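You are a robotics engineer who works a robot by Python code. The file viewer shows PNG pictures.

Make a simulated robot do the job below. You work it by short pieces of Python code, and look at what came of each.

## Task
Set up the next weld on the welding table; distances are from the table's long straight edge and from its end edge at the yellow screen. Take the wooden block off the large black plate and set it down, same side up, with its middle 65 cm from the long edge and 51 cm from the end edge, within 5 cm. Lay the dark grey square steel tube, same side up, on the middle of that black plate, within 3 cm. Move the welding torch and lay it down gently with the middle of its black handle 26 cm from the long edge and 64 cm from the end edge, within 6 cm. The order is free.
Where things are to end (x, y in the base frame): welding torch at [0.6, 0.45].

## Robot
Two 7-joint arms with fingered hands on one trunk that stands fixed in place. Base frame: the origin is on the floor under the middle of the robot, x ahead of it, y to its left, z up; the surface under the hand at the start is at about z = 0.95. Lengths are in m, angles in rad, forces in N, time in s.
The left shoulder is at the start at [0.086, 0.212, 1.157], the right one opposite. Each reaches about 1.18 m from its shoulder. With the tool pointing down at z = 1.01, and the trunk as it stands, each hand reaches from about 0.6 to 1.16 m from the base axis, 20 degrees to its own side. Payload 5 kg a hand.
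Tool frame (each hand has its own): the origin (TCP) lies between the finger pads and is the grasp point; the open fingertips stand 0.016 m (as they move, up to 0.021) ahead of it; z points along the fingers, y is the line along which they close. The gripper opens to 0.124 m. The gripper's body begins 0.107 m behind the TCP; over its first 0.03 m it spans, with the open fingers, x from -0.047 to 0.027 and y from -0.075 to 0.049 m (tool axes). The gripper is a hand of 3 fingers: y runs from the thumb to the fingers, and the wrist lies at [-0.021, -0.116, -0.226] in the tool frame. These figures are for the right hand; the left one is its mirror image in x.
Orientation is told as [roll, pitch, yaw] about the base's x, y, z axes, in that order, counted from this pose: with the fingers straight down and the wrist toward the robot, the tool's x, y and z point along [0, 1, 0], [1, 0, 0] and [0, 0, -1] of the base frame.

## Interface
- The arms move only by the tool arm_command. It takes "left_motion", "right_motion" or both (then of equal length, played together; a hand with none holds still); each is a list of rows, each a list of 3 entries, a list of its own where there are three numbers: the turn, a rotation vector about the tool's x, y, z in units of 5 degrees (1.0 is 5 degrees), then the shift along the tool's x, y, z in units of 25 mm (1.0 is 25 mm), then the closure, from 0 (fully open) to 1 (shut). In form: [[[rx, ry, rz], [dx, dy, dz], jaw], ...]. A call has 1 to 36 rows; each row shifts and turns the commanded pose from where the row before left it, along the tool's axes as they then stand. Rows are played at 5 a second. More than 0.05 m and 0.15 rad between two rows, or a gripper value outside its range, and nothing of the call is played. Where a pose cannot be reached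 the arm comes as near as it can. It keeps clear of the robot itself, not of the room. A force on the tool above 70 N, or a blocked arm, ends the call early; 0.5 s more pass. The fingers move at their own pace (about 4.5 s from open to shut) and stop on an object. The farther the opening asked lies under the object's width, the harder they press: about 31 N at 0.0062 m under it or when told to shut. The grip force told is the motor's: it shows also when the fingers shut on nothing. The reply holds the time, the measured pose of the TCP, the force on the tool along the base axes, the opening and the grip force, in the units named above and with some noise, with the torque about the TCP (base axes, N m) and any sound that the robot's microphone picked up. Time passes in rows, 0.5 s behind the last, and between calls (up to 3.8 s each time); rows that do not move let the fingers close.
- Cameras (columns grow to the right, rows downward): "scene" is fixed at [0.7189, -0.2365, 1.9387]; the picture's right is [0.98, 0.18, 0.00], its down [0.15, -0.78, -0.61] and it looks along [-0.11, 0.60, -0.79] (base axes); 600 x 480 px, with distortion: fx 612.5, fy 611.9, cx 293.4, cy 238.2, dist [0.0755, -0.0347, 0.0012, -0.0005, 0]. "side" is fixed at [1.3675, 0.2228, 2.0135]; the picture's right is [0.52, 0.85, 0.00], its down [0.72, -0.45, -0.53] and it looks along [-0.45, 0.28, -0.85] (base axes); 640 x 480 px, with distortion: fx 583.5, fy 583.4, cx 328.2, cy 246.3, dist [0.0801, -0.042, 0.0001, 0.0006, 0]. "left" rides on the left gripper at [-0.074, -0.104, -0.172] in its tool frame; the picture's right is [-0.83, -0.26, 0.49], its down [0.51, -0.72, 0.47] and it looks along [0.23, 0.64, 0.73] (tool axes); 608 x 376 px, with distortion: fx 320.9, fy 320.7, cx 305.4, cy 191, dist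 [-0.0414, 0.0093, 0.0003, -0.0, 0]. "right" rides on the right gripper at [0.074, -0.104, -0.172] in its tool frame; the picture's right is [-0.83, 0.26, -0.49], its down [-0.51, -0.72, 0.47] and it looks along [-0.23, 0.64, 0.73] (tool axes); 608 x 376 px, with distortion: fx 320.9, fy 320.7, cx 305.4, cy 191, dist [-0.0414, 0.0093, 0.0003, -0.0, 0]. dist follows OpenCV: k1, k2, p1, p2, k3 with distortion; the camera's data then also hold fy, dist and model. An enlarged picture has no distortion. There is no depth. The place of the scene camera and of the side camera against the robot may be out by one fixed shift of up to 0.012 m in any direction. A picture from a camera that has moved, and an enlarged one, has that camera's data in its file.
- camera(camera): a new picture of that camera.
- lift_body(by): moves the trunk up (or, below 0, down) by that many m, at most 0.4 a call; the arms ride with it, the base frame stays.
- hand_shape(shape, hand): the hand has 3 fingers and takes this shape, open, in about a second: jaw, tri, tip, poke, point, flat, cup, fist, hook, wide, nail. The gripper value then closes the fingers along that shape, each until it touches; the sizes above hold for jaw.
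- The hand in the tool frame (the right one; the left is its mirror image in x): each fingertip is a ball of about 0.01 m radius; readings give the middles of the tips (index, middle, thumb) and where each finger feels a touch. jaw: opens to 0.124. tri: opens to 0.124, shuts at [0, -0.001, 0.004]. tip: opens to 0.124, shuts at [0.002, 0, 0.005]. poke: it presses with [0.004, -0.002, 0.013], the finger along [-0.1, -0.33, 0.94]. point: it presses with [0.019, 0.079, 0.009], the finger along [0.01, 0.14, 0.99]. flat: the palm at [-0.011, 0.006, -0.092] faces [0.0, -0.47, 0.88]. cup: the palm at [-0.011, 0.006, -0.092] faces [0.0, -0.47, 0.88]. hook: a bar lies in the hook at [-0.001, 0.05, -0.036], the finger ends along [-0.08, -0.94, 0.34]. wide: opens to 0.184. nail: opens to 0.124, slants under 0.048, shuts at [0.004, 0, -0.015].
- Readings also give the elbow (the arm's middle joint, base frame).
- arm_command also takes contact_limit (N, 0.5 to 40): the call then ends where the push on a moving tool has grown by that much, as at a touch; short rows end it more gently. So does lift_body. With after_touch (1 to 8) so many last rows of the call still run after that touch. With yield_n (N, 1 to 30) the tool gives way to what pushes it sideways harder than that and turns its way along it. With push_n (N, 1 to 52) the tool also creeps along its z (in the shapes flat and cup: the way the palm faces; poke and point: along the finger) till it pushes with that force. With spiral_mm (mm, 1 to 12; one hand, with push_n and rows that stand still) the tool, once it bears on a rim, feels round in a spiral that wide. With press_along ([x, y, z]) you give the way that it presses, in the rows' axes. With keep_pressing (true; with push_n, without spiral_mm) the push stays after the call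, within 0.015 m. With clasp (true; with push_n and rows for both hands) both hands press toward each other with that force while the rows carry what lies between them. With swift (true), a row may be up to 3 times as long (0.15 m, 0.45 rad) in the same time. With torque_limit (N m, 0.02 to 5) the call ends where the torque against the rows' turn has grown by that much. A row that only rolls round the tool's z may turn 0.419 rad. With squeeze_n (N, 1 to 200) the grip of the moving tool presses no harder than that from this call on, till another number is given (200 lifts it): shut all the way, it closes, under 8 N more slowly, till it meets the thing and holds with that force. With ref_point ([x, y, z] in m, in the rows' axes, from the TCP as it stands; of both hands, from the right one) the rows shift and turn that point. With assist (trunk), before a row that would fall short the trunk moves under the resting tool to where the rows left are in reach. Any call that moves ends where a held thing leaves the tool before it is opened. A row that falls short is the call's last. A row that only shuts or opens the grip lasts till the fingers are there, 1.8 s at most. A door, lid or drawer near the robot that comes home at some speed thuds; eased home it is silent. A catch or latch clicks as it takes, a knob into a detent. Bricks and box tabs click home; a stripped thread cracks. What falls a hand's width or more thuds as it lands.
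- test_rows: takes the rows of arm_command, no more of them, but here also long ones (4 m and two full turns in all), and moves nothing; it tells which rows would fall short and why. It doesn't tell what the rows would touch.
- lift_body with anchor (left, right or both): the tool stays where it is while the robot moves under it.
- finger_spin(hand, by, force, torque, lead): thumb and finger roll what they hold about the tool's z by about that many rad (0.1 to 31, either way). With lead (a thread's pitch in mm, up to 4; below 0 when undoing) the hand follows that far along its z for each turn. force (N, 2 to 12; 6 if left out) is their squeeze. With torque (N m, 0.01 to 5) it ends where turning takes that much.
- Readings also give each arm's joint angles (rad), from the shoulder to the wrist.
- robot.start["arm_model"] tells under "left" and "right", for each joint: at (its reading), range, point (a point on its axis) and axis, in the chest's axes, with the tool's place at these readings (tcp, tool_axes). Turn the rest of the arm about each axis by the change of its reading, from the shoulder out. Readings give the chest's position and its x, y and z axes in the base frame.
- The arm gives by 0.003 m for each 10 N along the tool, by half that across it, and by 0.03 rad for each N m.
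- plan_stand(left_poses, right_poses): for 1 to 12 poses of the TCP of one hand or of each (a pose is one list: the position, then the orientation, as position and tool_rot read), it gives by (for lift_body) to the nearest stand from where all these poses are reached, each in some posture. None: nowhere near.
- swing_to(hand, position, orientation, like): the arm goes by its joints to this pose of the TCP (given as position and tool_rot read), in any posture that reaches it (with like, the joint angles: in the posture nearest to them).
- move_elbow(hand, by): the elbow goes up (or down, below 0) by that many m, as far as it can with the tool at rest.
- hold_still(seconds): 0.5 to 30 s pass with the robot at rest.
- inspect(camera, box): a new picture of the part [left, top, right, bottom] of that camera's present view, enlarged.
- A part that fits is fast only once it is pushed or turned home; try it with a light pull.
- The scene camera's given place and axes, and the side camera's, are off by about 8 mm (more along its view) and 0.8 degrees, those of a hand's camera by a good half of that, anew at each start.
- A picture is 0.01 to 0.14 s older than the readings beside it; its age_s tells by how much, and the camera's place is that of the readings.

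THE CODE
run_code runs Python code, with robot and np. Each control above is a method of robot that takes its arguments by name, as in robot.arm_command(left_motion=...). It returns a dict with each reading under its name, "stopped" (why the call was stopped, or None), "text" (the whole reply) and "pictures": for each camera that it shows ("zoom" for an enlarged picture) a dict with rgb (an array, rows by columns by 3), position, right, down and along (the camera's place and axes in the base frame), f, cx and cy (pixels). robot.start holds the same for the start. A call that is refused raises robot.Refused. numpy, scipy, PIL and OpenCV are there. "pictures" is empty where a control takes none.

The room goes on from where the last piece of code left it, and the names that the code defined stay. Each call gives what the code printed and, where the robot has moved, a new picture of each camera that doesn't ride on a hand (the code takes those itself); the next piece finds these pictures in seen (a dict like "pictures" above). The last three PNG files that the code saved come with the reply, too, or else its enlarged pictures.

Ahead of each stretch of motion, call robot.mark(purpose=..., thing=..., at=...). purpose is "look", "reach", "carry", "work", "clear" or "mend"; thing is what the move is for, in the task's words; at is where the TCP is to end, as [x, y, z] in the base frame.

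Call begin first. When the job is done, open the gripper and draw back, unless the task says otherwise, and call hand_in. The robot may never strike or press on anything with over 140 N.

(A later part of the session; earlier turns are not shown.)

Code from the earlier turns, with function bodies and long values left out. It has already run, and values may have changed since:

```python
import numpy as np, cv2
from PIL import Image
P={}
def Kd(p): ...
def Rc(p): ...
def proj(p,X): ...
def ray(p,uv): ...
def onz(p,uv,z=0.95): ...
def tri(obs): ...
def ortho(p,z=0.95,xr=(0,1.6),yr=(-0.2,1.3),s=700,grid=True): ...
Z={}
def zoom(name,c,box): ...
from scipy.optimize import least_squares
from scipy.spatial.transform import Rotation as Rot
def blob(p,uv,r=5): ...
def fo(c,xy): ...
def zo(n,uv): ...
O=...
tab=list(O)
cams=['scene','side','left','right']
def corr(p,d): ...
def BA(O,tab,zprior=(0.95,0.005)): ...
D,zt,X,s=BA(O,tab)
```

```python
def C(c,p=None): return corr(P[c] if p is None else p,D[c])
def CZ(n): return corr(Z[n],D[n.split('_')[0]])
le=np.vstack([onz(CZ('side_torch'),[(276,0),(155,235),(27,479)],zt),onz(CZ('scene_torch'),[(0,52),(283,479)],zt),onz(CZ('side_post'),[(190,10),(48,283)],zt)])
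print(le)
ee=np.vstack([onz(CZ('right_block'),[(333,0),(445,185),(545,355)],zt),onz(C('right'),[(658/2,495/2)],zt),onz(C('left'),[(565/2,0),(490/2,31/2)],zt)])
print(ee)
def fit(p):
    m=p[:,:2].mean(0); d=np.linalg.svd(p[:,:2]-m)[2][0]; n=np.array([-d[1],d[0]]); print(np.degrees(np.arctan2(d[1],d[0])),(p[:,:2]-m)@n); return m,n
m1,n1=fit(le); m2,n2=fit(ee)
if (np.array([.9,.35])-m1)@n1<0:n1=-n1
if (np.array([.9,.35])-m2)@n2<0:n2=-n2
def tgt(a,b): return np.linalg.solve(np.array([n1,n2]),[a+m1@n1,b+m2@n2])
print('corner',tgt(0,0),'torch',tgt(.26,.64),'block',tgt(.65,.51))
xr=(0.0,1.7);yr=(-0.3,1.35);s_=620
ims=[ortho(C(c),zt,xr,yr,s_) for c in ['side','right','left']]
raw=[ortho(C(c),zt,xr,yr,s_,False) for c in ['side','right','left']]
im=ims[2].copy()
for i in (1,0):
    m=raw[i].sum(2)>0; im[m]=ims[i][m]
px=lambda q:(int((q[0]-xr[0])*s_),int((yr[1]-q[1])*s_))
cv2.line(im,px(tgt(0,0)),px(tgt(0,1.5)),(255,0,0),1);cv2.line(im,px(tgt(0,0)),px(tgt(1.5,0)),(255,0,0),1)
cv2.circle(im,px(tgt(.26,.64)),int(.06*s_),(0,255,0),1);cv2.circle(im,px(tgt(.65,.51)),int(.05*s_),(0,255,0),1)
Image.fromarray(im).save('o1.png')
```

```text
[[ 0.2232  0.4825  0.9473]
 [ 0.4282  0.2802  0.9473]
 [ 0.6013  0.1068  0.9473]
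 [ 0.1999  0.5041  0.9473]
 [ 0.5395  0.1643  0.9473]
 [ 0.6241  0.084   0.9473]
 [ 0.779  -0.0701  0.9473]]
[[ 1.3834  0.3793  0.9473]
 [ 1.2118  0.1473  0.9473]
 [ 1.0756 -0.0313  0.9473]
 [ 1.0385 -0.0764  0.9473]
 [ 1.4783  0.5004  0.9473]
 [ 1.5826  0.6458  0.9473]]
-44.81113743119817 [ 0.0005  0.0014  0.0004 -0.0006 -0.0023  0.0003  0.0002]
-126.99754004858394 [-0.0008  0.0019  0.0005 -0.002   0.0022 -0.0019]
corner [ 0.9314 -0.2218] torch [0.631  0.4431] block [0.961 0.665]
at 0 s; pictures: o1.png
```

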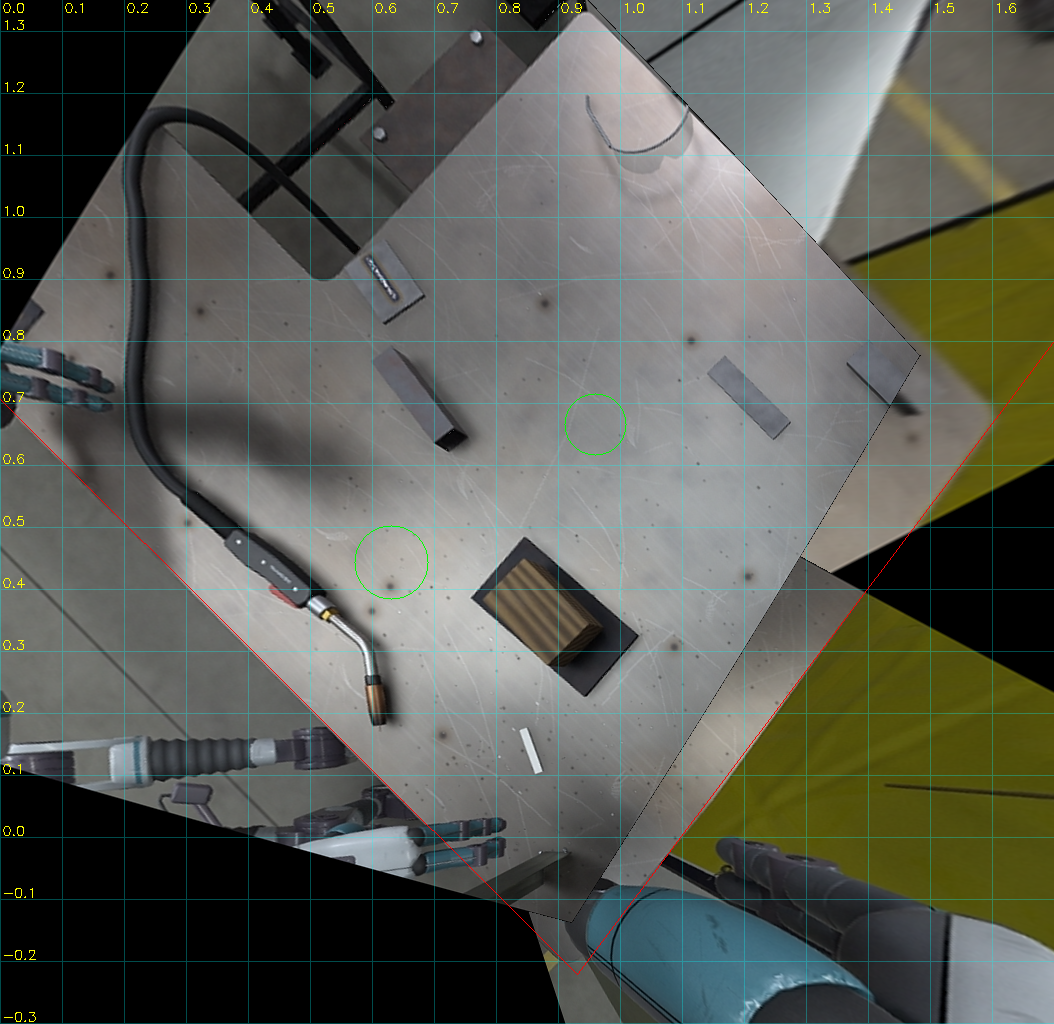

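```python
R0=np.array([[0,1,0],[1,0,0],[0,0,-1.]]).T
def RM(rpy): return Rot.from_euler('xyz',rpy).as_matrix()@R0
def rows_from(p0,Ra,poses):
    rows=[];p=np.array(p0,float);R=Ra
    for q,Rq,j in poses:
        rv=Rot.from_matrix(R.T@Rq).as_rotvec(); d=R.T@(np.array(q)-p)
        rows.append([(rv/np.radians(5)).tolist(),(d/0.025).tolist(),float(np.clip(j,0,1))]); p=np.array(q,float);R=Rq
    return rows
last=robot.start
def cur(): return np.array(last['left_position']),RM(last['left_tool_rot'])
Y=lambda d:RM([0,0,np.radians(d)])
p0,Ra=cur()
seq=[([.44,.45,1.05],Y(50),.4),([.44,.45,.971],Y(50),.4),([.44,.45,1.02],Y(50),.4),([.6,.465,1.02],Y(50),.4),([.6,.465,.971],Y(50),.4),([.6,.465,1.08],Y(50),.4),
([.897,.356,1.08],Y(45),0),([.897,.356,.985],Y(45),0),([.897,.356,1.04],Y(45),0),([.958,.665,1.04],Y(45),0),([.958,.665,.977],Y(45),0),([.958,.665,1.07],Y(45),0),([.692,.697,1.06],Y(38),0),([.692,.697,.972],Y(38),0),([.692,.697,1.04],Y(38),0),([.898,.355,1.04],Y(49),0),([.898,.355,.98],Y(49),0)]
r=robot.test_rows(left_motion=rows_from(p0,Ra,seq)); print(r)
im=ortho(CZ('left_torch'),0.976,(0.36,0.58),(0.33,0.53),4000); Image.fromarray(im).save('o1.png')
```

```text
{'stopped': None, 'text': 'left hand would fall short: row 1, 2, 3 (row 1: joint 4 at its end (1 is at the shoulder); short by 0.047 m and 0.175 rad; another posture of the arm reaches the last pose; with assist the robot looks for a place from which the rows are in reach)\nleft fingertips at the last pose, as now bent (base frame): [[0.952, 0.403, 0.979], [0.933, 0.419, 0.978], [0.851, 0.301, 0.981]]', 'left hand would fall short': 'row 1, 2, 3 (row 1: joint 4 at its end (1 is at the shoulder); short by 0.047 m and 0.175 rad; another posture of the arm reaches the last pose; with assist the robot looks for a place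 from which the rows are in reach)', 'left fingertips at the last pose, as now bent (base frame)': [[0.952, 0.403, 0.979], [0.933, 0.419, 0.978], [0.851, 0.301, 0.981]], 'pictures': {}}
at 0 s; pictures: scene, side, o1.png
```

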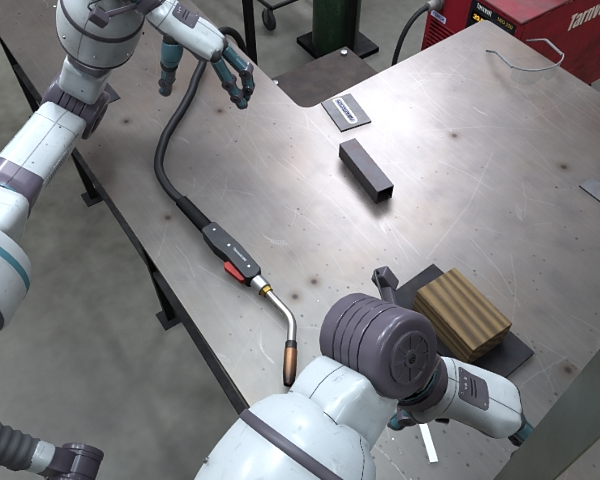

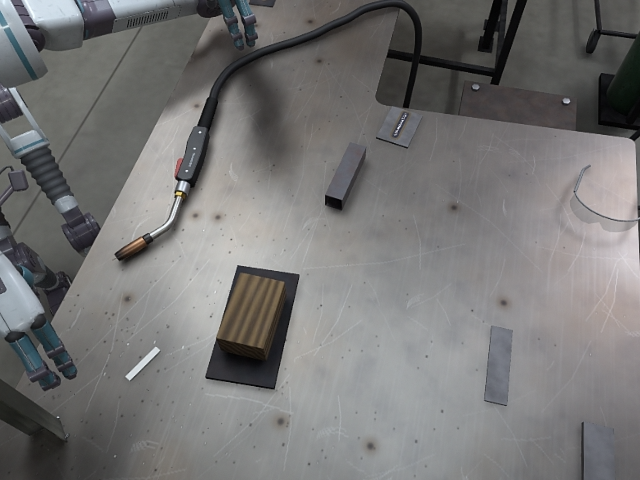

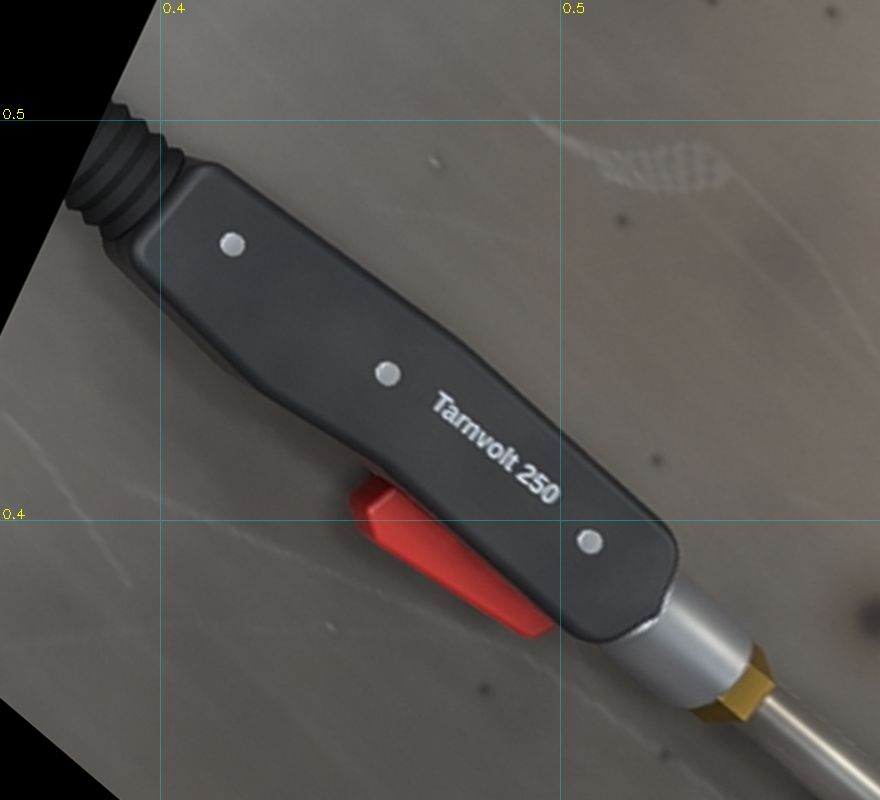

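```python
import scipy.interpolate as si
from scipy.spatial.transform import Slerp
def pose(q,R): return list(map(float,q))+Rot.from_matrix(R@R0.T).as_euler('xyz').tolist()
print(robot.plan_stand(left_poses=[pose(q,R) for q,R,j in seq[:6]])['text'])
print(robot.plan_stand(left_poses=[pose(q,R) for q,R,j in seq[:12]])['text'])
pr,Rr=np.array(robot.start['right_position']),RM(robot.start['right_tool_rot'])
print('RIGHT',robot.test_rows(right_motion=rows_from(pr,Rr,seq[:6]))['text'])
for tilt in (0,10,20):
  for yw in (35,42,50):
    Rt=Y(yw)@Rot.from_rotvec([np.radians(tilt),0,0]).as_matrix()
    t=robot.test_rows(left_motion=rows_from(p0,Ra,[(q,Rt,j) for q,R,j in seq[:6]]))['text']
    print(tilt,yw,Rt[:,2],t.split('\n')[0][:170])
```

```text
by: -0.2
by: None
RIGHT every row is in reach
right fingertips at the last pose, as now bent (base frame): [[0.64, 0.525, 1.076], [0.659, 0.51, 1.075], [0.554, 0.41, 1.078]]
0 35 [ 0.  0. -1.] left hand would fall short: row 1, 2, 3 (row 1: joint 4 at its end (1 is at the shoulder); short by 0.034 m and 0.087 rad; another posture of the arm reaches the last pos
0 42 [ 0.  0. -1.] left hand would fall short: row 1, 2, 3 (row 1: joint 4 at its end (1 is at the shoulder); short by 0.041 m and 0.14 rad; another posture of the arm reaches the last pose
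0 50 [ 0.  0. -1.] left hand would fall short: row 1, 2, 3 (row 1: joint 4 at its end (1 is at the shoulder); short by 0.047 m and 0.175 rad; another posture of the arm reaches the last pos
10 35 [-0.1422 -0.0996 -0.9848] every row is in reach
10 42 [-0.129  -0.1162 -0.9848] every row is in reach
10 50 [-0.1116 -0.133  -0.9848] every row is in reach
20 35 [-0.2802 -0.1962 -0.9397] every row is in reach
20 42 [-0.2542 -0.2289 -0.9397] every row is in reach
20 50 [-0.2198 -0.262  -0.9397] every row is in reach
at 0 s; pictures: scene, side
```

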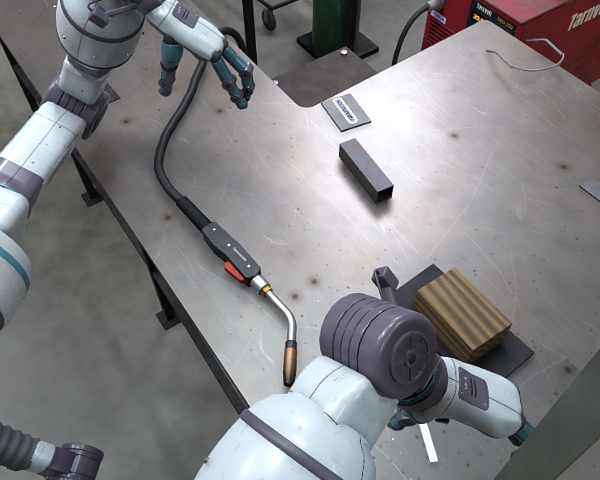

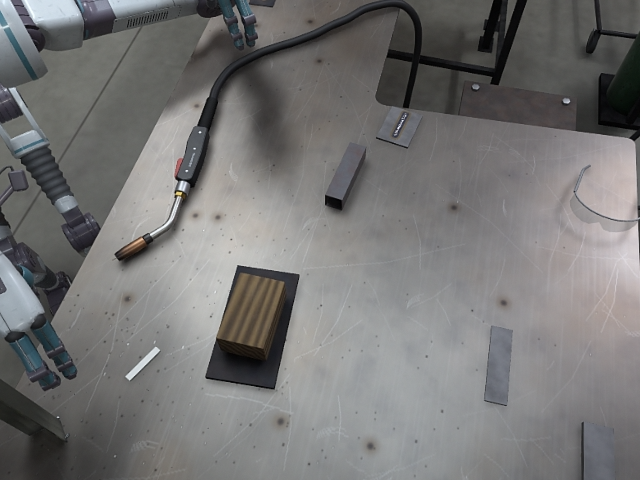

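```python
AM=robot.start['arm_model']
def fk(h,q,st=None):
    st=st or last; m=AM[h]; Rch=np.array(st['chest axes']).T; pc=np.array(st['chest position'])
    R=np.eye(3);t=np.zeros(3);pts=[];axs=[]
    for i in range(7):
        a=np.array(m['axis'][i]);a/=np.linalg.norm(a);p=np.array(m['point'][i])
        pts.append(pc+Rch@(R@p+t));axs.append(Rch@R@a)
        Ri=Rot.from_rotvec(a*(q[i]-m['at'][i])).as_matrix(); t=R@(p-Ri@p)+t;R=R@Ri
    return pc+Rch@(R@np.array(m['tcp'])+t),Rch@R@np.array(m['tool_axes']).T,np.array(pts),np.array(axs)
def cur(h): return np.array(last[h+'_position']),RM(last[h+'_tool_rot'])
def simik(h,poses,pr=3):
    q=np.array(last[h+'_joint angles']);rg=np.array(AM[h]['range'])
    for k,(p,R,j) in enumerate(poses):
        for it in range(20):
            x,Rx,pts,ax=fk(h,q);e=np.r_[np.array(p)-x,Rot.from_matrix(R@Rx.T).as_rotvec()]
            J=np.vstack([np.cross(ax,x-pts).T,ax.T]);dq=J.T@np.linalg.solve(J@J.T+1e-4*np.eye(6),e);q=np.clip(q+dq*min(1,.1/(np.abs(dq).max()+1e-9)),rg[:,0],rg[:,1])
        if k%pr==0 or k==len(poses)-1: print(k,np.round(p,3),'elbow',pts[3].round(3),'wrist',pts[5].round(3),q.round(2),round(np.linalg.norm(e),4))
def path(p0,Ra,via,Rb,j0,j1=None,speed=0.16,rot=(0,0.85),n=None,rnd=0.05):
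    # polyline with rounded corners, eased in time
    W=[np.array(p0,float)]+[np.array(v,float) for v in via]; pts=[W[0]]
    for i in range(1,len(W)-1):
        a,b,c=W[i-1],W[i],W[i+1]; la,lc=np.linalg.norm(a-b),np.linalg.norm(c-b)
        A=b+(a-b)/la*min(rnd,la*.5); Cc=b+(c-b)/lc*min(rnd,lc*.5)
        for t in np.linspace(0,1,12): pts.append((1-t)**2*A+2*t*(1-t)*b+t*t*Cc)
    pts.append(W[-1]); pts=np.array(pts); L=np.r_[0,np.cumsum(np.linalg.norm(np.diff(pts,axis=0),axis=1))]
    rv=Rot.from_matrix(Rb@Ra.T).as_rotvec()
    n=n or int(max(3,np.ceil(L[-1]/speed*5),np.ceil(np.linalg.norm(rv)/0.085/(rot[1]-rot[0]))))
    tt=np.linspace(0,1,401); v=np.minimum(1,np.minimum(tt,1-tt)/0.3)+0.02; S=np.cumsum(v);S=(S-S[0])/(S[-1]-S[0])
    out=[]; j1=j0 if j1 is None else j1
    for k in range(1,n+1):
        t=k/n; s=np.interp(t,tt,S)*L[-1]; p=np.array([np.interp(s,L,pts[:,i]) for i in range(3)])
        u=np.clip((t-rot[0])/(rot[1]-rot[0]),0,1);u=u*u*(3-2*u)
        out.append((p,Rot.from_rotvec(rv*u).as_matrix()@Ra,j0+(j1-j0)*min(1,t/0.75)))
    return out
def go(**kw):
    global last
    a={}
    for h in('left','right'):
        if h in kw: a[h+'_motion']=rows_from(*(kw.pop(h+'_from',None) or cur(h)),kw.pop(h))
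    last=robot.arm_command(**a,**kw); print(last['text']); return last
gT=np.array([0.444,0.444,0.9715])
pp=path(*cur('right'),[[0.47,0.42,1.10],[0.444,0.444,1.03]],Y(54),0,0.42,speed=0.17)
print(len(pp)); simik('right',pp+[(gT,Y(54),0),(gT+[.159,.018,0],Y(54),0)])
print(robot.test_rows(right_motion=rows_from(*cur('right'),pp))['text'])
pl=path(*cur('left'),[[.897,.356,1.08]],Y(45),0)
simik('left',pl);simik('left',pl[::4]+seq[6:],1)
```

```text
18
0 [0.852 0.064 1.197] elbow [ 0.531 -0.329  1.292] wrist [0.736 0.041 1.423] [ 2.42  0.32 -1.41  1.41 -1.91  1.55 -2.08] 0.0
3 [0.803 0.11  1.185] elbow [ 0.534 -0.324  1.286] wrist [0.692 0.071 1.41 ] [ 2.41  0.31 -1.39  1.53 -1.89  1.52 -2.09] 0.0
6 [0.705 0.201 1.16 ] elbow [ 0.544 -0.29   1.277] wrist [0.608 0.135 1.385] [ 2.38  0.24 -1.37  1.68 -1.87  1.48 -2.09] 0.0
9 [0.602 0.297 1.134] elbow [ 0.552 -0.225  1.268] wrist [0.525 0.208 1.359] [ 2.36  0.1  -1.35  1.77 -1.86  1.41 -2.12] 0.0
12 [0.499 0.393 1.107] elbow [ 0.548 -0.135  1.262] wrist [0.442 0.29  1.333] [ 2.35 -0.09 -1.36  1.77 -1.87  1.36 -2.11] 0.0
15 [0.45  0.438 1.047] elbow [ 0.542 -0.086  1.237] wrist [0.399 0.332 1.272] [ 2.3  -0.19 -1.44  1.77 -1.96  1.32 -2.05] 0.0
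18 [0.444 0.444 0.972] elbow [ 0.545 -0.078  1.198] wrist [0.393 0.338 1.197] [ 2.23 -0.21 -1.54  1.79 -2.07  1.26 -1.99] 0.0
19 [0.603 0.462 0.972] elbow [ 0.549 -0.087  1.184] wrist [0.552 0.356 1.197] [ 2.2  -0.19 -1.54  1.45 -1.96  1.12 -2.34] 0.0
every row is in reach
right fingertips at the last pose, as now bent (base frame): [[0.479, 0.507, 1.026], [0.5, 0.493, 1.025], [0.402, 0.386, 1.029]]
0 [0.392 0.586 1.217] elbow [0.056 0.682 1.066] wrist [0.276 0.606 1.443] [ 0.19  1.3   1.41  2.1   1.62 -1.96  0.28] 0.0
3 [0.444 0.563 1.203] elbow [0.065 0.687 1.09 ] wrist [0.326 0.57  1.429] [ 0.14  1.35  1.32  2.13  1.54 -1.86  0.44] 0.0
6 [0.548 0.515 1.175] elbow [0.108 0.691 1.166] wrist [0.432 0.499 1.4  ] [ 0.03  1.54  1.16  2.13  1.4  -1.67  0.77] 0.0
9 [0.662 0.463 1.144] elbow [0.197 0.666 1.264] wrist [0.552 0.423 1.369] [-0.12  1.83  1.04  2.01  1.31 -1.53  1.16] 0.0
12 [0.776 0.411 1.113] elbow [0.308 0.602 1.327] wrist [0.674 0.352 1.338] [-0.28  2.13  1.01  1.79  1.3  -1.46  1.42] 0.0
15 [0.866 0.37  1.088] elbow [0.391 0.534 1.339] wrist [0.769 0.303 1.314] [-0.41  2.34  1.02  1.55  1.33 -1.4   1.49] 0.0
18 [0.897 0.356 1.08 ] elbow [0.417 0.51  1.336] wrist [0.8   0.289 1.306] [-0.46  2.41  1.03  1.46  1.34 -1.38  1.48] 0.0
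0 [0.392 0.586 1.217] elbow [0.056 0.682 1.066] wrist [0.276 0.606 1.443] [ 0.19  1.3   1.41  2.1   1.62 -1.96  0.28] 0.0
1 [0.474 0.549 1.195] elbow [0.074 0.689 1.109] wrist [0.356 0.549 1.421] [ 0.11  1.4   1.27  2.14  1.49 -1.8   0.53] 0.0
2 [0.624 0.48  1.154] elbow [0.163 0.679 1.233] wrist [0.511 0.448 1.38 ] [-0.06  1.73  1.07  2.06  1.33 -1.57  1.03] 0.0
3 [0.776 0.411 1.113] elbow [0.308 0.601 1.328] wrist [0.674 0.352 1.338] [-0.28  2.13  1.01  1.79  1.3  -1.45  1.42] 0.0
4 [0.883 0.362 1.084] elbow [0.405 0.521 1.338] wrist [0.786 0.296 1.309] [-0.43  2.38  1.02  1.5   1.33 -1.39  1.49] 0.0
5 [0.897 0.356 1.08 ] elbow [0.417 0.509 1.337] wrist [0.8   0.289 1.306] [-0.46  2.41  1.02  1.46  1.34 -1.37  1.48] 0.0
6 [0.897 0.356 0.985] elbow [0.429 0.514 1.301] wrist [0.8   0.289 1.211] [-0.55  2.4   0.98  1.51  1.26 -1.29  1.59] 0.0
7 [0.897 0.356 1.04 ] elbow [0.421 0.512 1.322] wrist [0.8   0.289 1.266] [-0.49  2.4   1.    1.49  1.31 -1.34  1.53] 0.0
8 [0.958 0.665 1.04 ] elbow [0.422 0.537 1.263] wrist [0.861 0.598 1.266] [-0.65  2.33  1.04  0.82  1.46 -1.08  0.85] 0.0
9 [0.958 0.665 0.977] elbow [0.423 0.543 1.239] wrist [0.861 0.598 1.203] [-0.71  2.31  1.02  0.85  1.44 -1.01  0.91] 0.0
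10 [0.958 0.665 1.07 ] elbow [0.423 0.532 1.274] wrist [0.861 0.598 1.296] [-0.62  2.35  1.05  0.79  1.47 -1.12  0.81] 0.0
11 [0.692 0.697 1.06 ] elbow [0.155 0.685 1.199] wrist [0.588 0.643 1.286] [-0.21  1.67  0.98  1.66  1.18 -1.33  0.86] 0.0
12 [0.692 0.697 0.972] elbow [0.147 0.687 1.18 ] wrist [0.588 0.643 1.198] [-0.3   1.64  0.91  1.7   1.11 -1.19  0.94] 0.0
13 [0.692 0.697 1.04 ] elbow [0.153 0.686 1.193] wrist [0.588 0.643 1.266] [-0.23  1.66  0.97  1.67  1.17 -1.3   0.87] 0.0
14 [0.898 0.355 1.04 ] elbow [0.428 0.506 1.322] wrist [0.806 0.282 1.266] [-0.5   2.42  1.01  1.47  1.31 -1.38  1.58] 0.0
15 [0.898 0.355 0.98 ] elbow [0.436 0.508 1.299] wrist [0.806 0.282 1.206] [-0.57  2.41  0.99  1.49  1.26 -1.33  1.65] 0.0
at 0 s; pictures: scene, side
```

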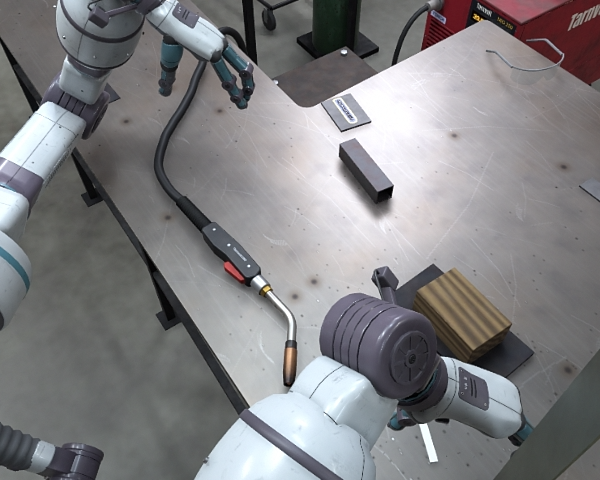

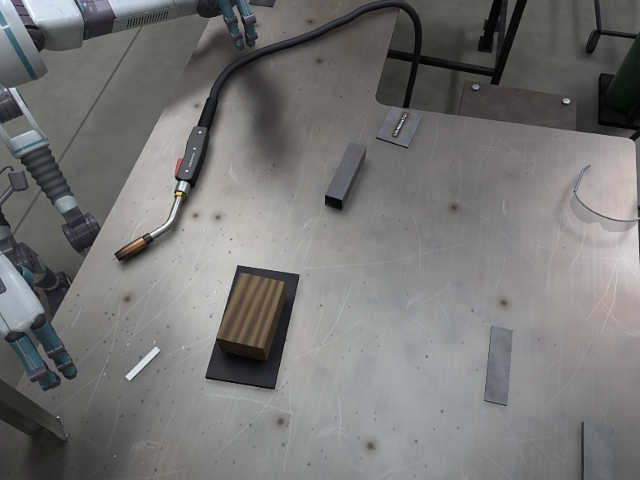

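```python
robot.mark(purpose='reach',thing='welding torch',at=gT.tolist())
go(right=pp)
pr=robot.camera(camera='right')['pictures']['right']
def overlay(c,p,pts,sc=2,name='o1.png'):
    im=cv2.resize(p['rgb'],None,fx=sc,fy=sc,interpolation=cv2.INTER_CUBIC)
    for u in proj(C(c,p),pts): cv2.circle(im,(int((u[0]+.5)*sc),int((u[1]+.5)*sc)),3,(0,255,0),1)
    Image.fromarray(im).save(name)
overlay('right',pr,[X['s1'],X['s2'],X['s3'],X['A'],X['B'],[.444,.444,.98],np.array([.444,.444,.962])-Y(54)[:,1]*.02])
```

```text
time: 4.1
left_position: [0.3878, 0.5883, 1.2183]
left_tool_rot: [0.002, 0.001, 0.0]
left_contact_force: [-0.2, -0.2, -0.3]
left_torque: [-0.01, -0.02, 0.01]
left_opening: 0.1235
left_gripper_force: 0.1
left_shape: jaw
left_fingertips: [[-0.009, 0.071, 0.0036], [0.0157, 0.0711, 0.0049], [0.0002, -0.0725, 0.0025]]
left_joint angles: [0.195, 1.293, 1.414, 2.087, 1.632, -1.97, 0.264]
left_elbow: [0.0568, 0.6819, 1.065]
right_position: [0.444, 0.4459, 1.0293]
right_tool_rot: [-0.001, 0.002, 0.941]
right_contact_force: [0.8, 0.7, -0.4]
right_torque: [-0.02, 0.02, 0.02]
right_opening: 0.072
right_gripper_force: 0.0
right_shape: jaw
right_fingertips: [[0.0084, 0.0453, 0.0053], [-0.0148, 0.045, 0.005], [0.0001, -0.046, 0.004]]
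right_joint angles: [2.449, -0.201, -1.574, 1.77, -1.88, 1.143, -1.963]
right_elbow: [0.5232, -0.0803, 1.3003]
right joints allow a turn about the tool's z of: [0.873, -0.698]
trunk travel left (down, up): [-0.35, 0.214]
chest position: [0.0687, 0.0018, 1.1681]
chest axes: [[0.8432, 0.0, -0.5377], [-0.0001, 1.0, -0.0001], [0.5377, 0.0001, 0.8432]]
at 4 s; pictures: scene, side, o1.png
```

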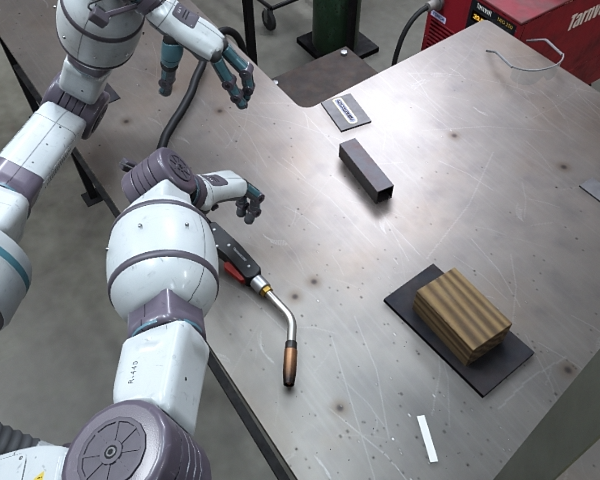

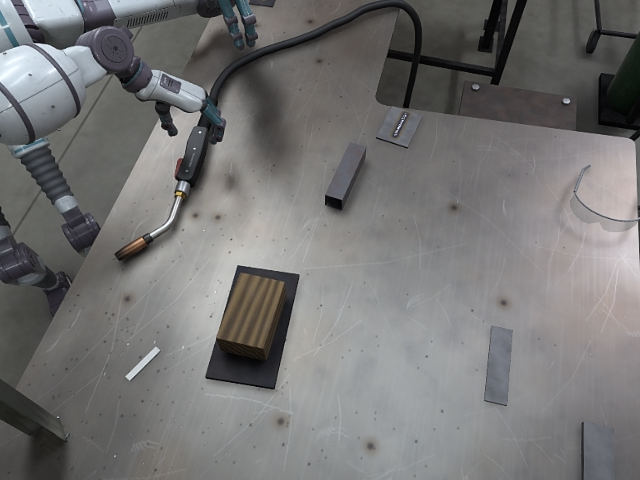

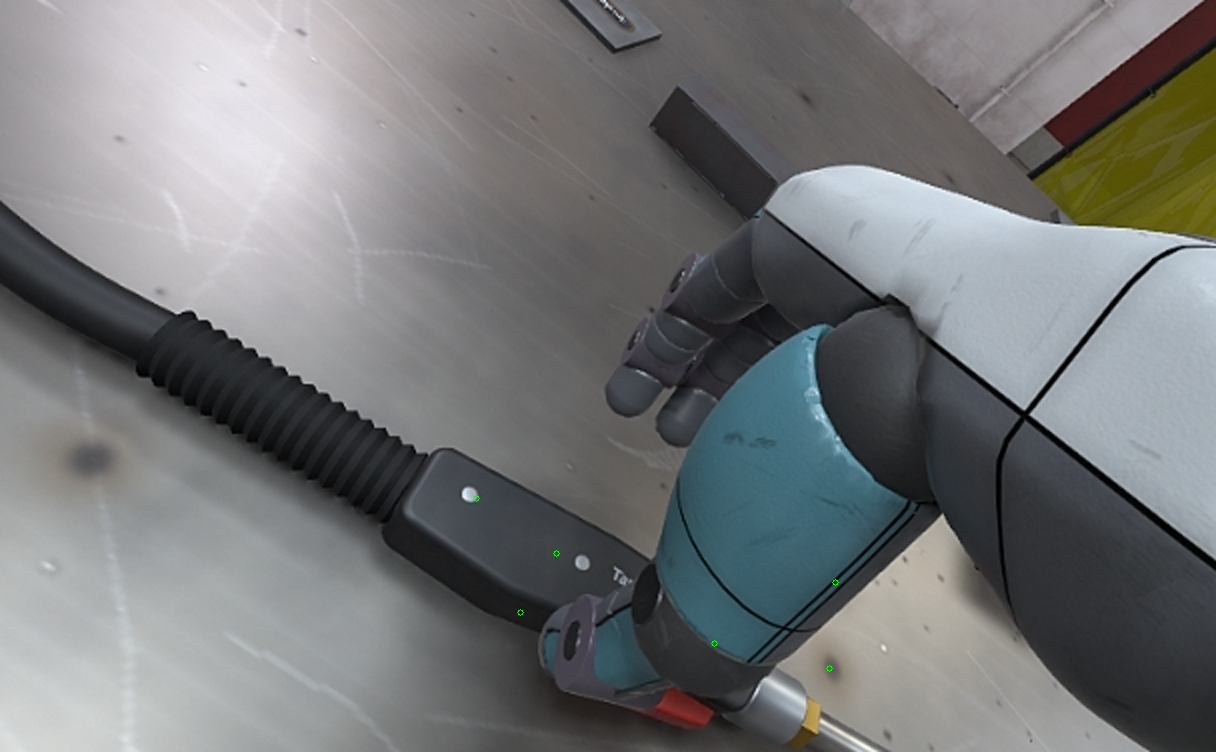

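```python
gT=np.array([0.4437,0.4455,0.9665])
robot.mark(purpose='reach',thing='welding torch',at=gT.tolist())
pp=path(*cur('right'),[gT],Y(54),0.42,n=6)+[(gT,Y(54),1.0)]
go(right=pp)
pr=robot.camera(camera='right')['pictures']['right']
overlay('right',pr,[X['s1'],X['s2'],X['s3']])
Image.fromarray(zoom('side_t2','side',[110,100,270,220])['rgb']).save('o2.png')
```

```text
time: 8.2
left_position: [0.3879, 0.5883, 1.2183]
left_tool_rot: [0.002, 0.001, 0.0]
left_contact_force: [-0.4, 0.2, 0.3]
left_torque: [-0.02, 0.04, 0.02]
left_opening: 0.1235
left_gripper_force: 0.1
left_shape: jaw
left_fingertips: [[-0.009, 0.071, 0.0036], [0.0157, 0.0711, 0.0049], [0.0002, -0.0725, 0.0025]]
left_joint angles: [0.195, 1.295, 1.415, 2.087, 1.632, -1.97, 0.265]
left_elbow: [0.0568, 0.6819, 1.065]
right_position: [0.4441, 0.4431, 0.9665]
right_tool_rot: [0.0, -0.001, 0.94]
right_contact_force: [0.8, -0.9, 1.5]
right_torque: [0.0, 0.0, -0.03]
right_opening: 0.0295
right_gripper_force: 30.8
right_shape: jaw
right_fingertips: [[0.0084, 0.0204, 0.005], [-0.0164, 0.0208, 0.0051], [-0.0003, -0.0344, 0.0043]]
right_touch: [[0.0082, 0.0143, 0.005], [-0.016, 0.0145, 0.0047], [0.0001, -0.0271, 0.0037]]
right_joint angles: [2.335, -0.208, -1.623, 1.794, -2.011, 1.155, -1.925]
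right_elbow: [0.54, -0.0779, 1.2438]
right joints allow a turn about the tool's z of: [0.873, -0.698]
trunk travel left (down, up): [-0.35, 0.214]
chest position: [0.0692, -0.0005, 1.1678]
chest axes: [[0.8427, 0.0, -0.5384], [0.0, 1.0, -0.0001], [0.5384, 0.0001, 0.8427]]
side_t2 {'position': array([1.3675, 0.2228, 2.0135]), 'right': array([0.5244, 0.8515, 0.    ]), 'down': array([ 0.7225, -0.445 , -0.5291]), 'along': array([-0.4505,  0.2774, -0.8486]), 'f': 2343.9, 'cx': 870.3, 'cy': 584.6, 'age_s': 0.024, 'rgb': (480, 640, 3)}
at 8 s; pictures: scene, side, o1.png, o2.png
```

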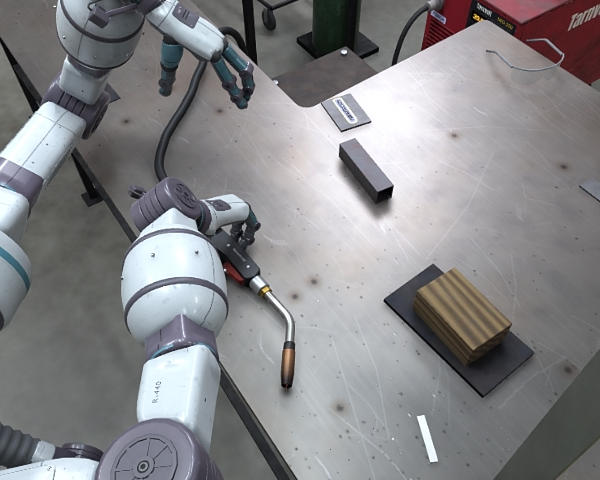

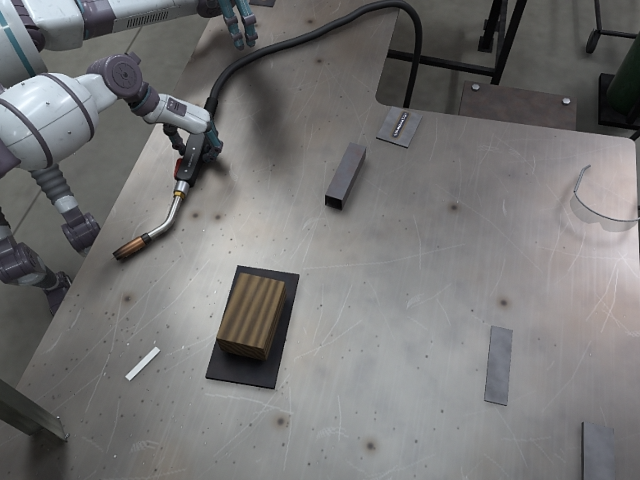

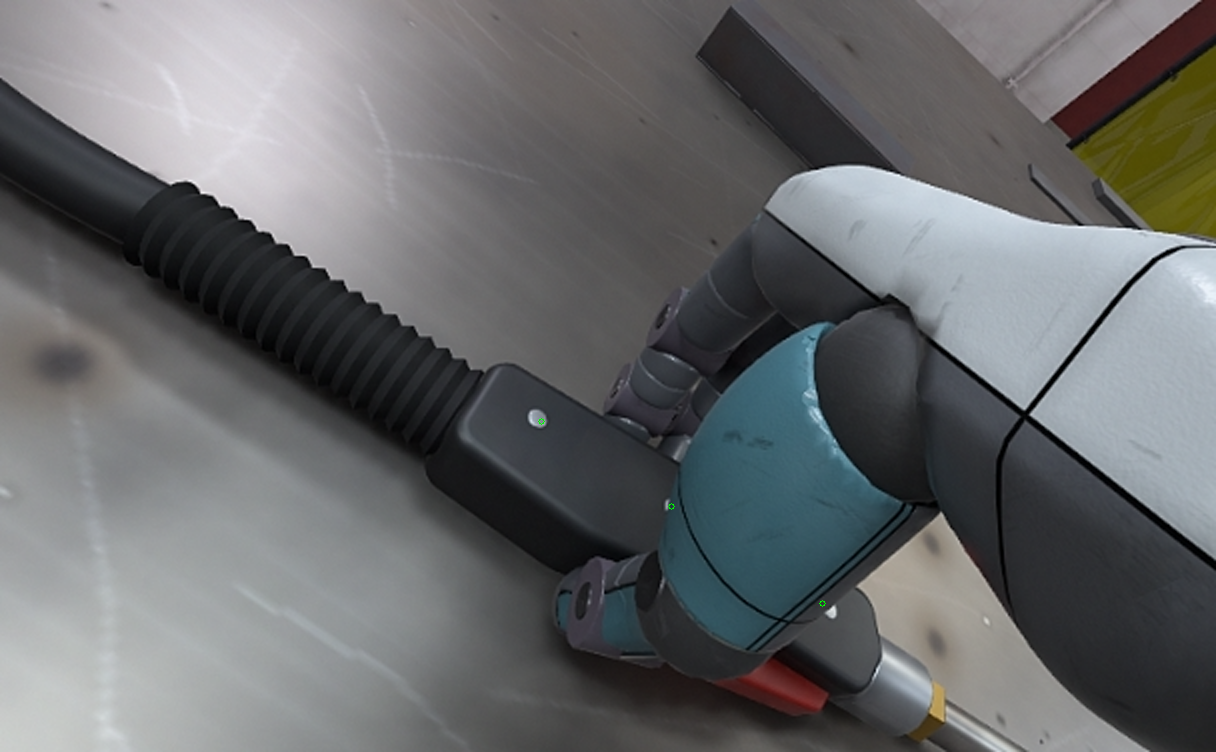

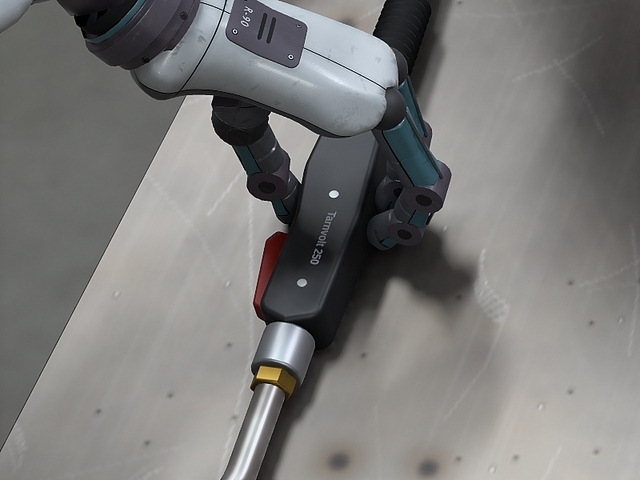

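```python
eT=np.array([0.4441+0.161,0.4431+0.021,0.9665])
robot.mark(purpose='carry',thing='welding torch',at=eT.tolist())
p0,Ra=cur('right')
pp=path(p0,Ra,[p0+[0.003,0,.05],eT+[-0.005,0,.05],eT+[0,0,.02]],Y(54),1.0,speed=0.075)
print(len(pp))
go(right=pp)
pr=robot.camera(camera='right')['pictures']['right']
overlay('right',pr,[X['s1']])
Image.fromarray(zoom('side_t2','side',[110,100,350,280])['rgb']).save('o2.png')
```

```text
15
time: 11.6
left_position: [0.3889, 0.5901, 1.2199]
left_tool_rot: [0.002, 0.001, 0.0]
left_contact_force: [-0.1, 0.1, 0.4]
left_torque: [-0.03, 0.02, 0.04]
left_opening: 0.1235
left_gripper_force: 0.1
left_shape: jaw
left_fingertips: [[-0.009, 0.071, 0.0036], [0.0157, 0.0711, 0.0049], [0.0002, -0.0725, 0.0025]]
left_joint angles: [0.195, 1.295, 1.415, 2.087, 1.632, -1.97, 0.265]
left_elbow: [0.0568, 0.6819, 1.065]
right_position: [0.6051, 0.4674, 0.9862]
right_tool_rot: [0.001, 0.002, 0.948]
right_contact_force: [-0.8, 2.3, -7.8]
right_torque: [-0.12, -0.06, 0.12]
right_opening: 0.0278
right_gripper_force: 30.6
right_shape: jaw
right_fingertips: [[0.0095, 0.022, 0.005], [-0.016, 0.0222, 0.0064], [-0.0011, -0.0343, 0.0028]]
right_touch: [[0.0091, 0.0148, 0.0051], [-0.0158, 0.0149, 0.0053], [-0.0014, -0.0259, 0.0046]]
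right_joint angles: [2.286, -0.197, -1.599, 1.435, -1.869, 1.051, -2.334]
right_elbow: [0.5461, -0.0823, 1.2233]
right joints allow a turn about the tool's z of: [0.873, -0.349]
trunk travel left (down, up): [-0.35, 0.214]
chest position: [0.0699, 0.0015, 1.1676]
chest axes: [[0.8424, -0.0003, -0.5389], [0.0, 1.0, -0.0006], [0.5389, 0.0005, 0.8424]]
side_t2 {'position': array([1.3675, 0.2228, 2.0135]), 'right': array([0.5244, 0.8515, 0.    ]), 'down': array([ 0.7225, -0.445 , -0.5291]), 'along': array([-0.4505,  0.2774, -0.8486]), 'f': 1561.9, 'cx': 579.9, 'cy': 389.7, 'age_s': 0.032, 'rgb': (480, 640, 3)}
at 12 s; pictures: scene, side, o1.png, o2.png
```

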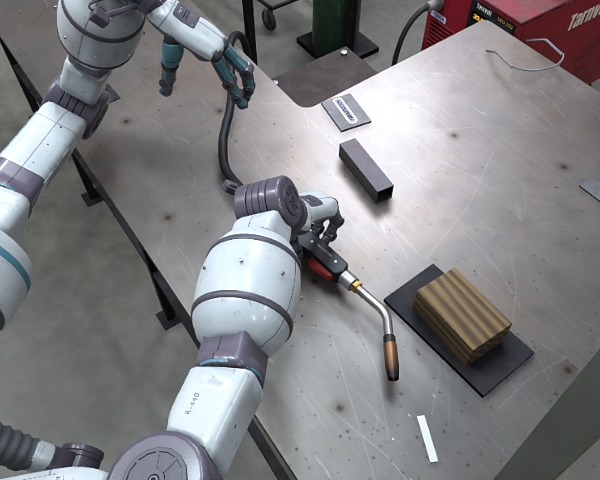

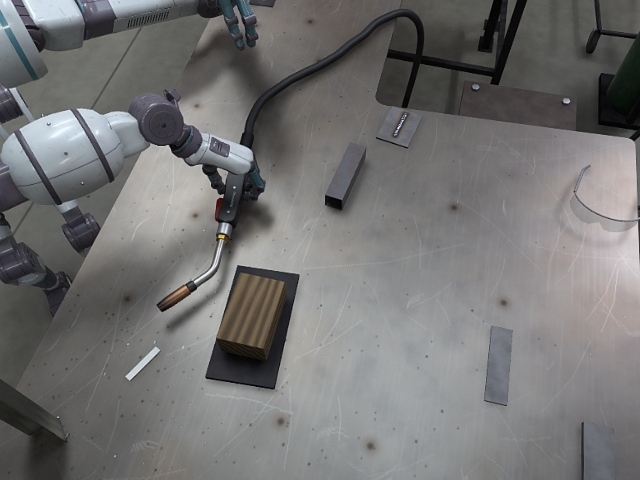

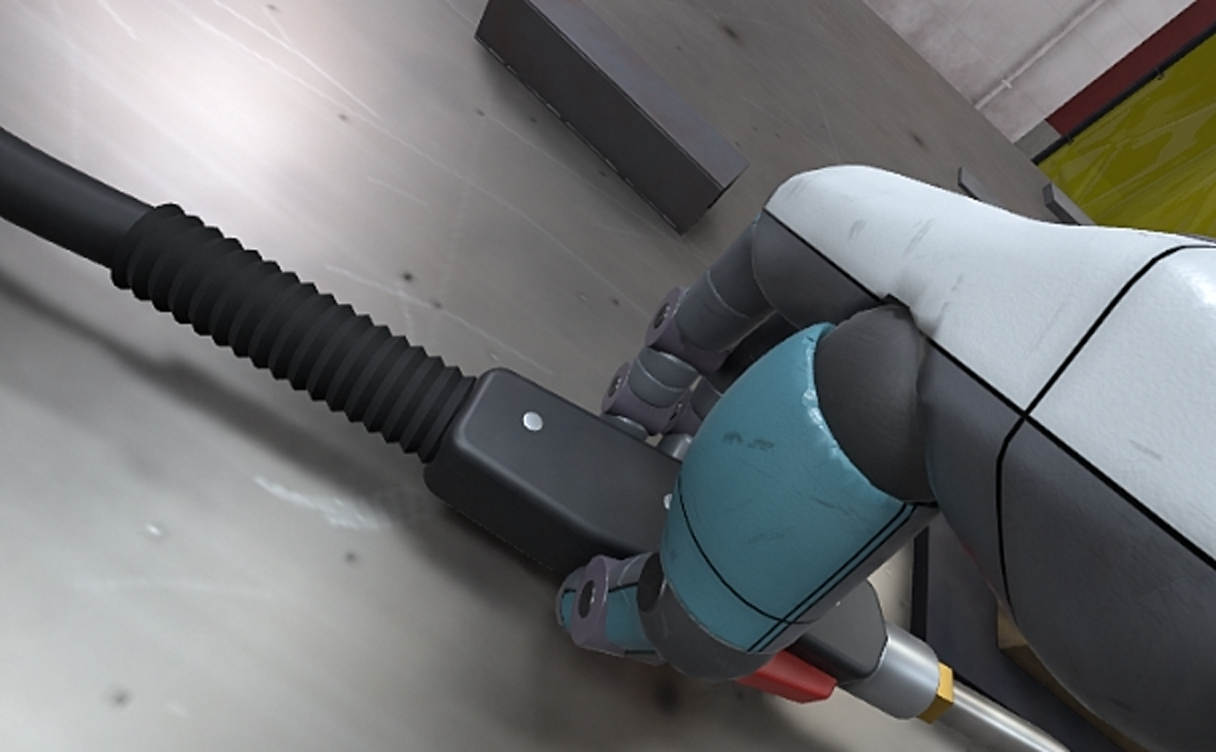

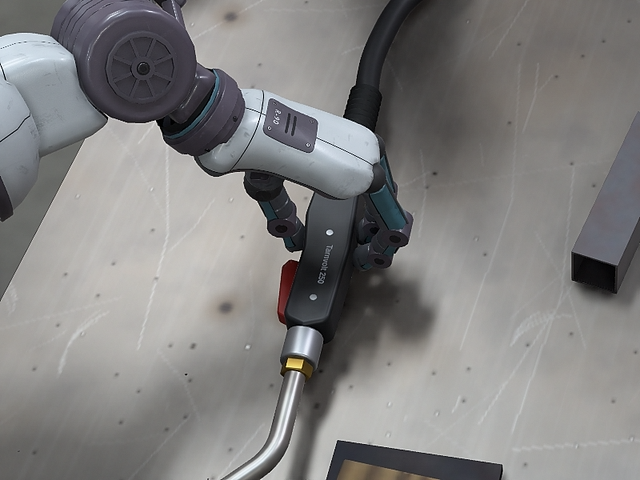

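```python
print(onz(CZ('side_t2'),[(329.5,232),(313,297)],1.0))
p0,Ra=cur('right')
e=np.array([p0[0],p0[1]-0.001,0.9652])
robot.mark(purpose='carry',thing='welding torch',at=e.tolist())
go(right=path(p0,Ra,[e],Ra,1.0,n=7),contact_limit=9)
```

```text
[[0.615  0.4608 1.    ]
 [0.6652 0.4211 1.    ]]
time: 13.5
left_position: [0.3885, 0.59, 1.22]
left_tool_rot: [0.002, 0.001, 0.0]
left_contact_force: [0.1, -0.6, 0.4]
left_torque: [-0.02, 0.0, 0.04]
left_opening: 0.1235
left_gripper_force: 0.1
left_shape: jaw
left_fingertips: [[-0.009, 0.071, 0.0036], [0.0157, 0.0711, 0.0049], [0.0002, -0.0725, 0.0025]]
left_joint angles: [0.195, 1.295, 1.415, 2.087, 1.632, -1.97, 0.265]
left_elbow: [0.0568, 0.6819, 1.065]
right_position: [0.6047, 0.4655, 0.9678]
right_tool_rot: [0.003, 0.001, 0.947]
right_contact_force: [-3.1, 2.1, -5.2]
right_torque: [0.04, 0.03, 0.12]
right_opening: 0.028
right_gripper_force: 30.9
right_shape: jaw
right_fingertips: [[0.0095, 0.022, 0.005], [-0.0152, 0.0222, 0.0046], [0.0005, -0.0342, 0.0029]]
right_touch: [[0.0086, 0.015, 0.0051], [-0.0151, 0.0156, 0.0055], [0.0, -0.0265, 0.0038]]
right_joint angles: [2.265, -0.192, -1.62, 1.445, -1.895, 1.031, -2.316]
right_elbow: [0.5443, -0.0832, 1.2155]
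right joints allow a turn about the tool's z of: [1.047, -0.349]
trunk travel left (down, up): [-0.35, 0.214]
chest position: [0.0696, 0.0014, 1.1677]
chest axes: [[0.8426, -0.0003, -0.5386], [0.0, 1.0, -0.0005], [0.5386, 0.0005, 0.8426]]
at 14 s; pictures: scene, side
```

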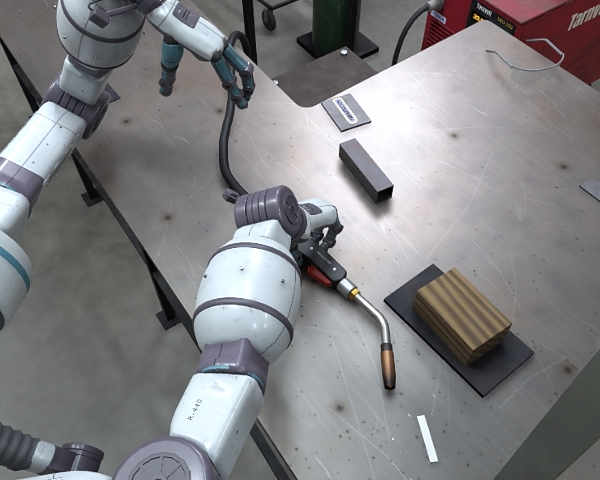

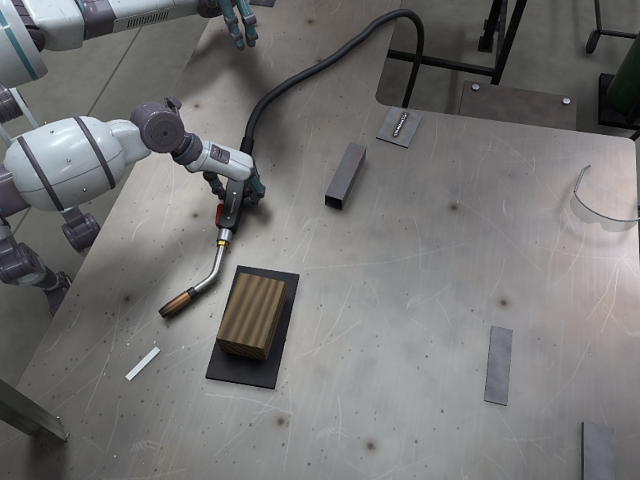

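```python
def brief(r,h):
    print(r['stopped'],{k:v for k,v in r.items() if (k.startswith(h) and 'joint' not in k and 'shape' not in k) or 'sound' in k or k=='time'})
last=robot.arm_command(right_motion=[[[0,0,0],[0,0,0.05],1.0],[[0,0,0],[0,0,0.04],1.0]]); print(last['text'])
if last['right_contact_force'][2]>-2.5:
    robot.mark(purpose='clear',thing='welding torch',at=last['right_position'])
    last=robot.arm_command(right_motion=[[[0,0,0],[0,0,0],0.42]]); print(last['text'])
Image.fromarray(zoom('side_t2','side',[120,150,360,330])['rgb']).save('o2.png')
```

```text
time: 14.0
left_position: [0.3884, 0.5897, 1.2202]
left_tool_rot: [0.002, 0.001, 0.0]
left_contact_force: [0.0, 0.2, -0.2]
left_torque: [0.0, 0.03, 0.01]
left_opening: 0.1235
left_gripper_force: 0.1
left_shape: jaw
left_fingertips: [[-0.009, 0.071, 0.0036], [0.0157, 0.0711, 0.0049], [0.0002, -0.0725, 0.0025]]
left_joint angles: [0.195, 1.295, 1.415, 2.087, 1.632, -1.97, 0.265]
left_elbow: [0.0568, 0.6819, 1.065]
right_position: [0.605, 0.466, 0.9676]
right_tool_rot: [0.003, 0.0, 0.949]
right_contact_force: [-1.4, 1.3, -2.5]
right_torque: [0.05, 0.01, 0.16]
right_opening: 0.028
right_gripper_force: 31.0
right_shape: jaw
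right_fingertips: [[0.0095, 0.022, 0.005], [-0.0152, 0.0222, 0.0046], [0.0005, -0.0342, 0.0029]]
right_touch: [[0.0086, 0.0146, 0.0049], [-0.0152, 0.0145, 0.0054], [0.0, -0.0258, 0.004]]
right_joint angles: [2.265, -0.194, -1.62, 1.443, -1.895, 1.03, -2.318]
right_elbow: [0.5462, -0.0831, 1.2113]
right joints allow a turn about the tool's z of: [1.047, -0.349]
trunk travel left (down, up): [-0.35, 0.214]
chest position: [0.0694, 0.0011, 1.1677]
chest axes: [[0.8426, -0.0002, -0.5385], [0.0, 1.0, -0.0003], [0.5385, 0.0002, 0.8426]]
side_t2 {'position': array([1.3675, 0.2228, 2.0135]), 'right': array([0.5244, 0.8515, 0.    ]), 'down': array([ 0.7225, -0.445 , -0.5291]), 'along': array([-0.4505,  0.2774, -0.8486]), 'f': 1559.0, 'cx': 553.1, 'cy': 256.7, 'age_s': 0.026, 'rgb': (480, 640, 3)}
at 14 s; pictures: scene, side, o2.png
```

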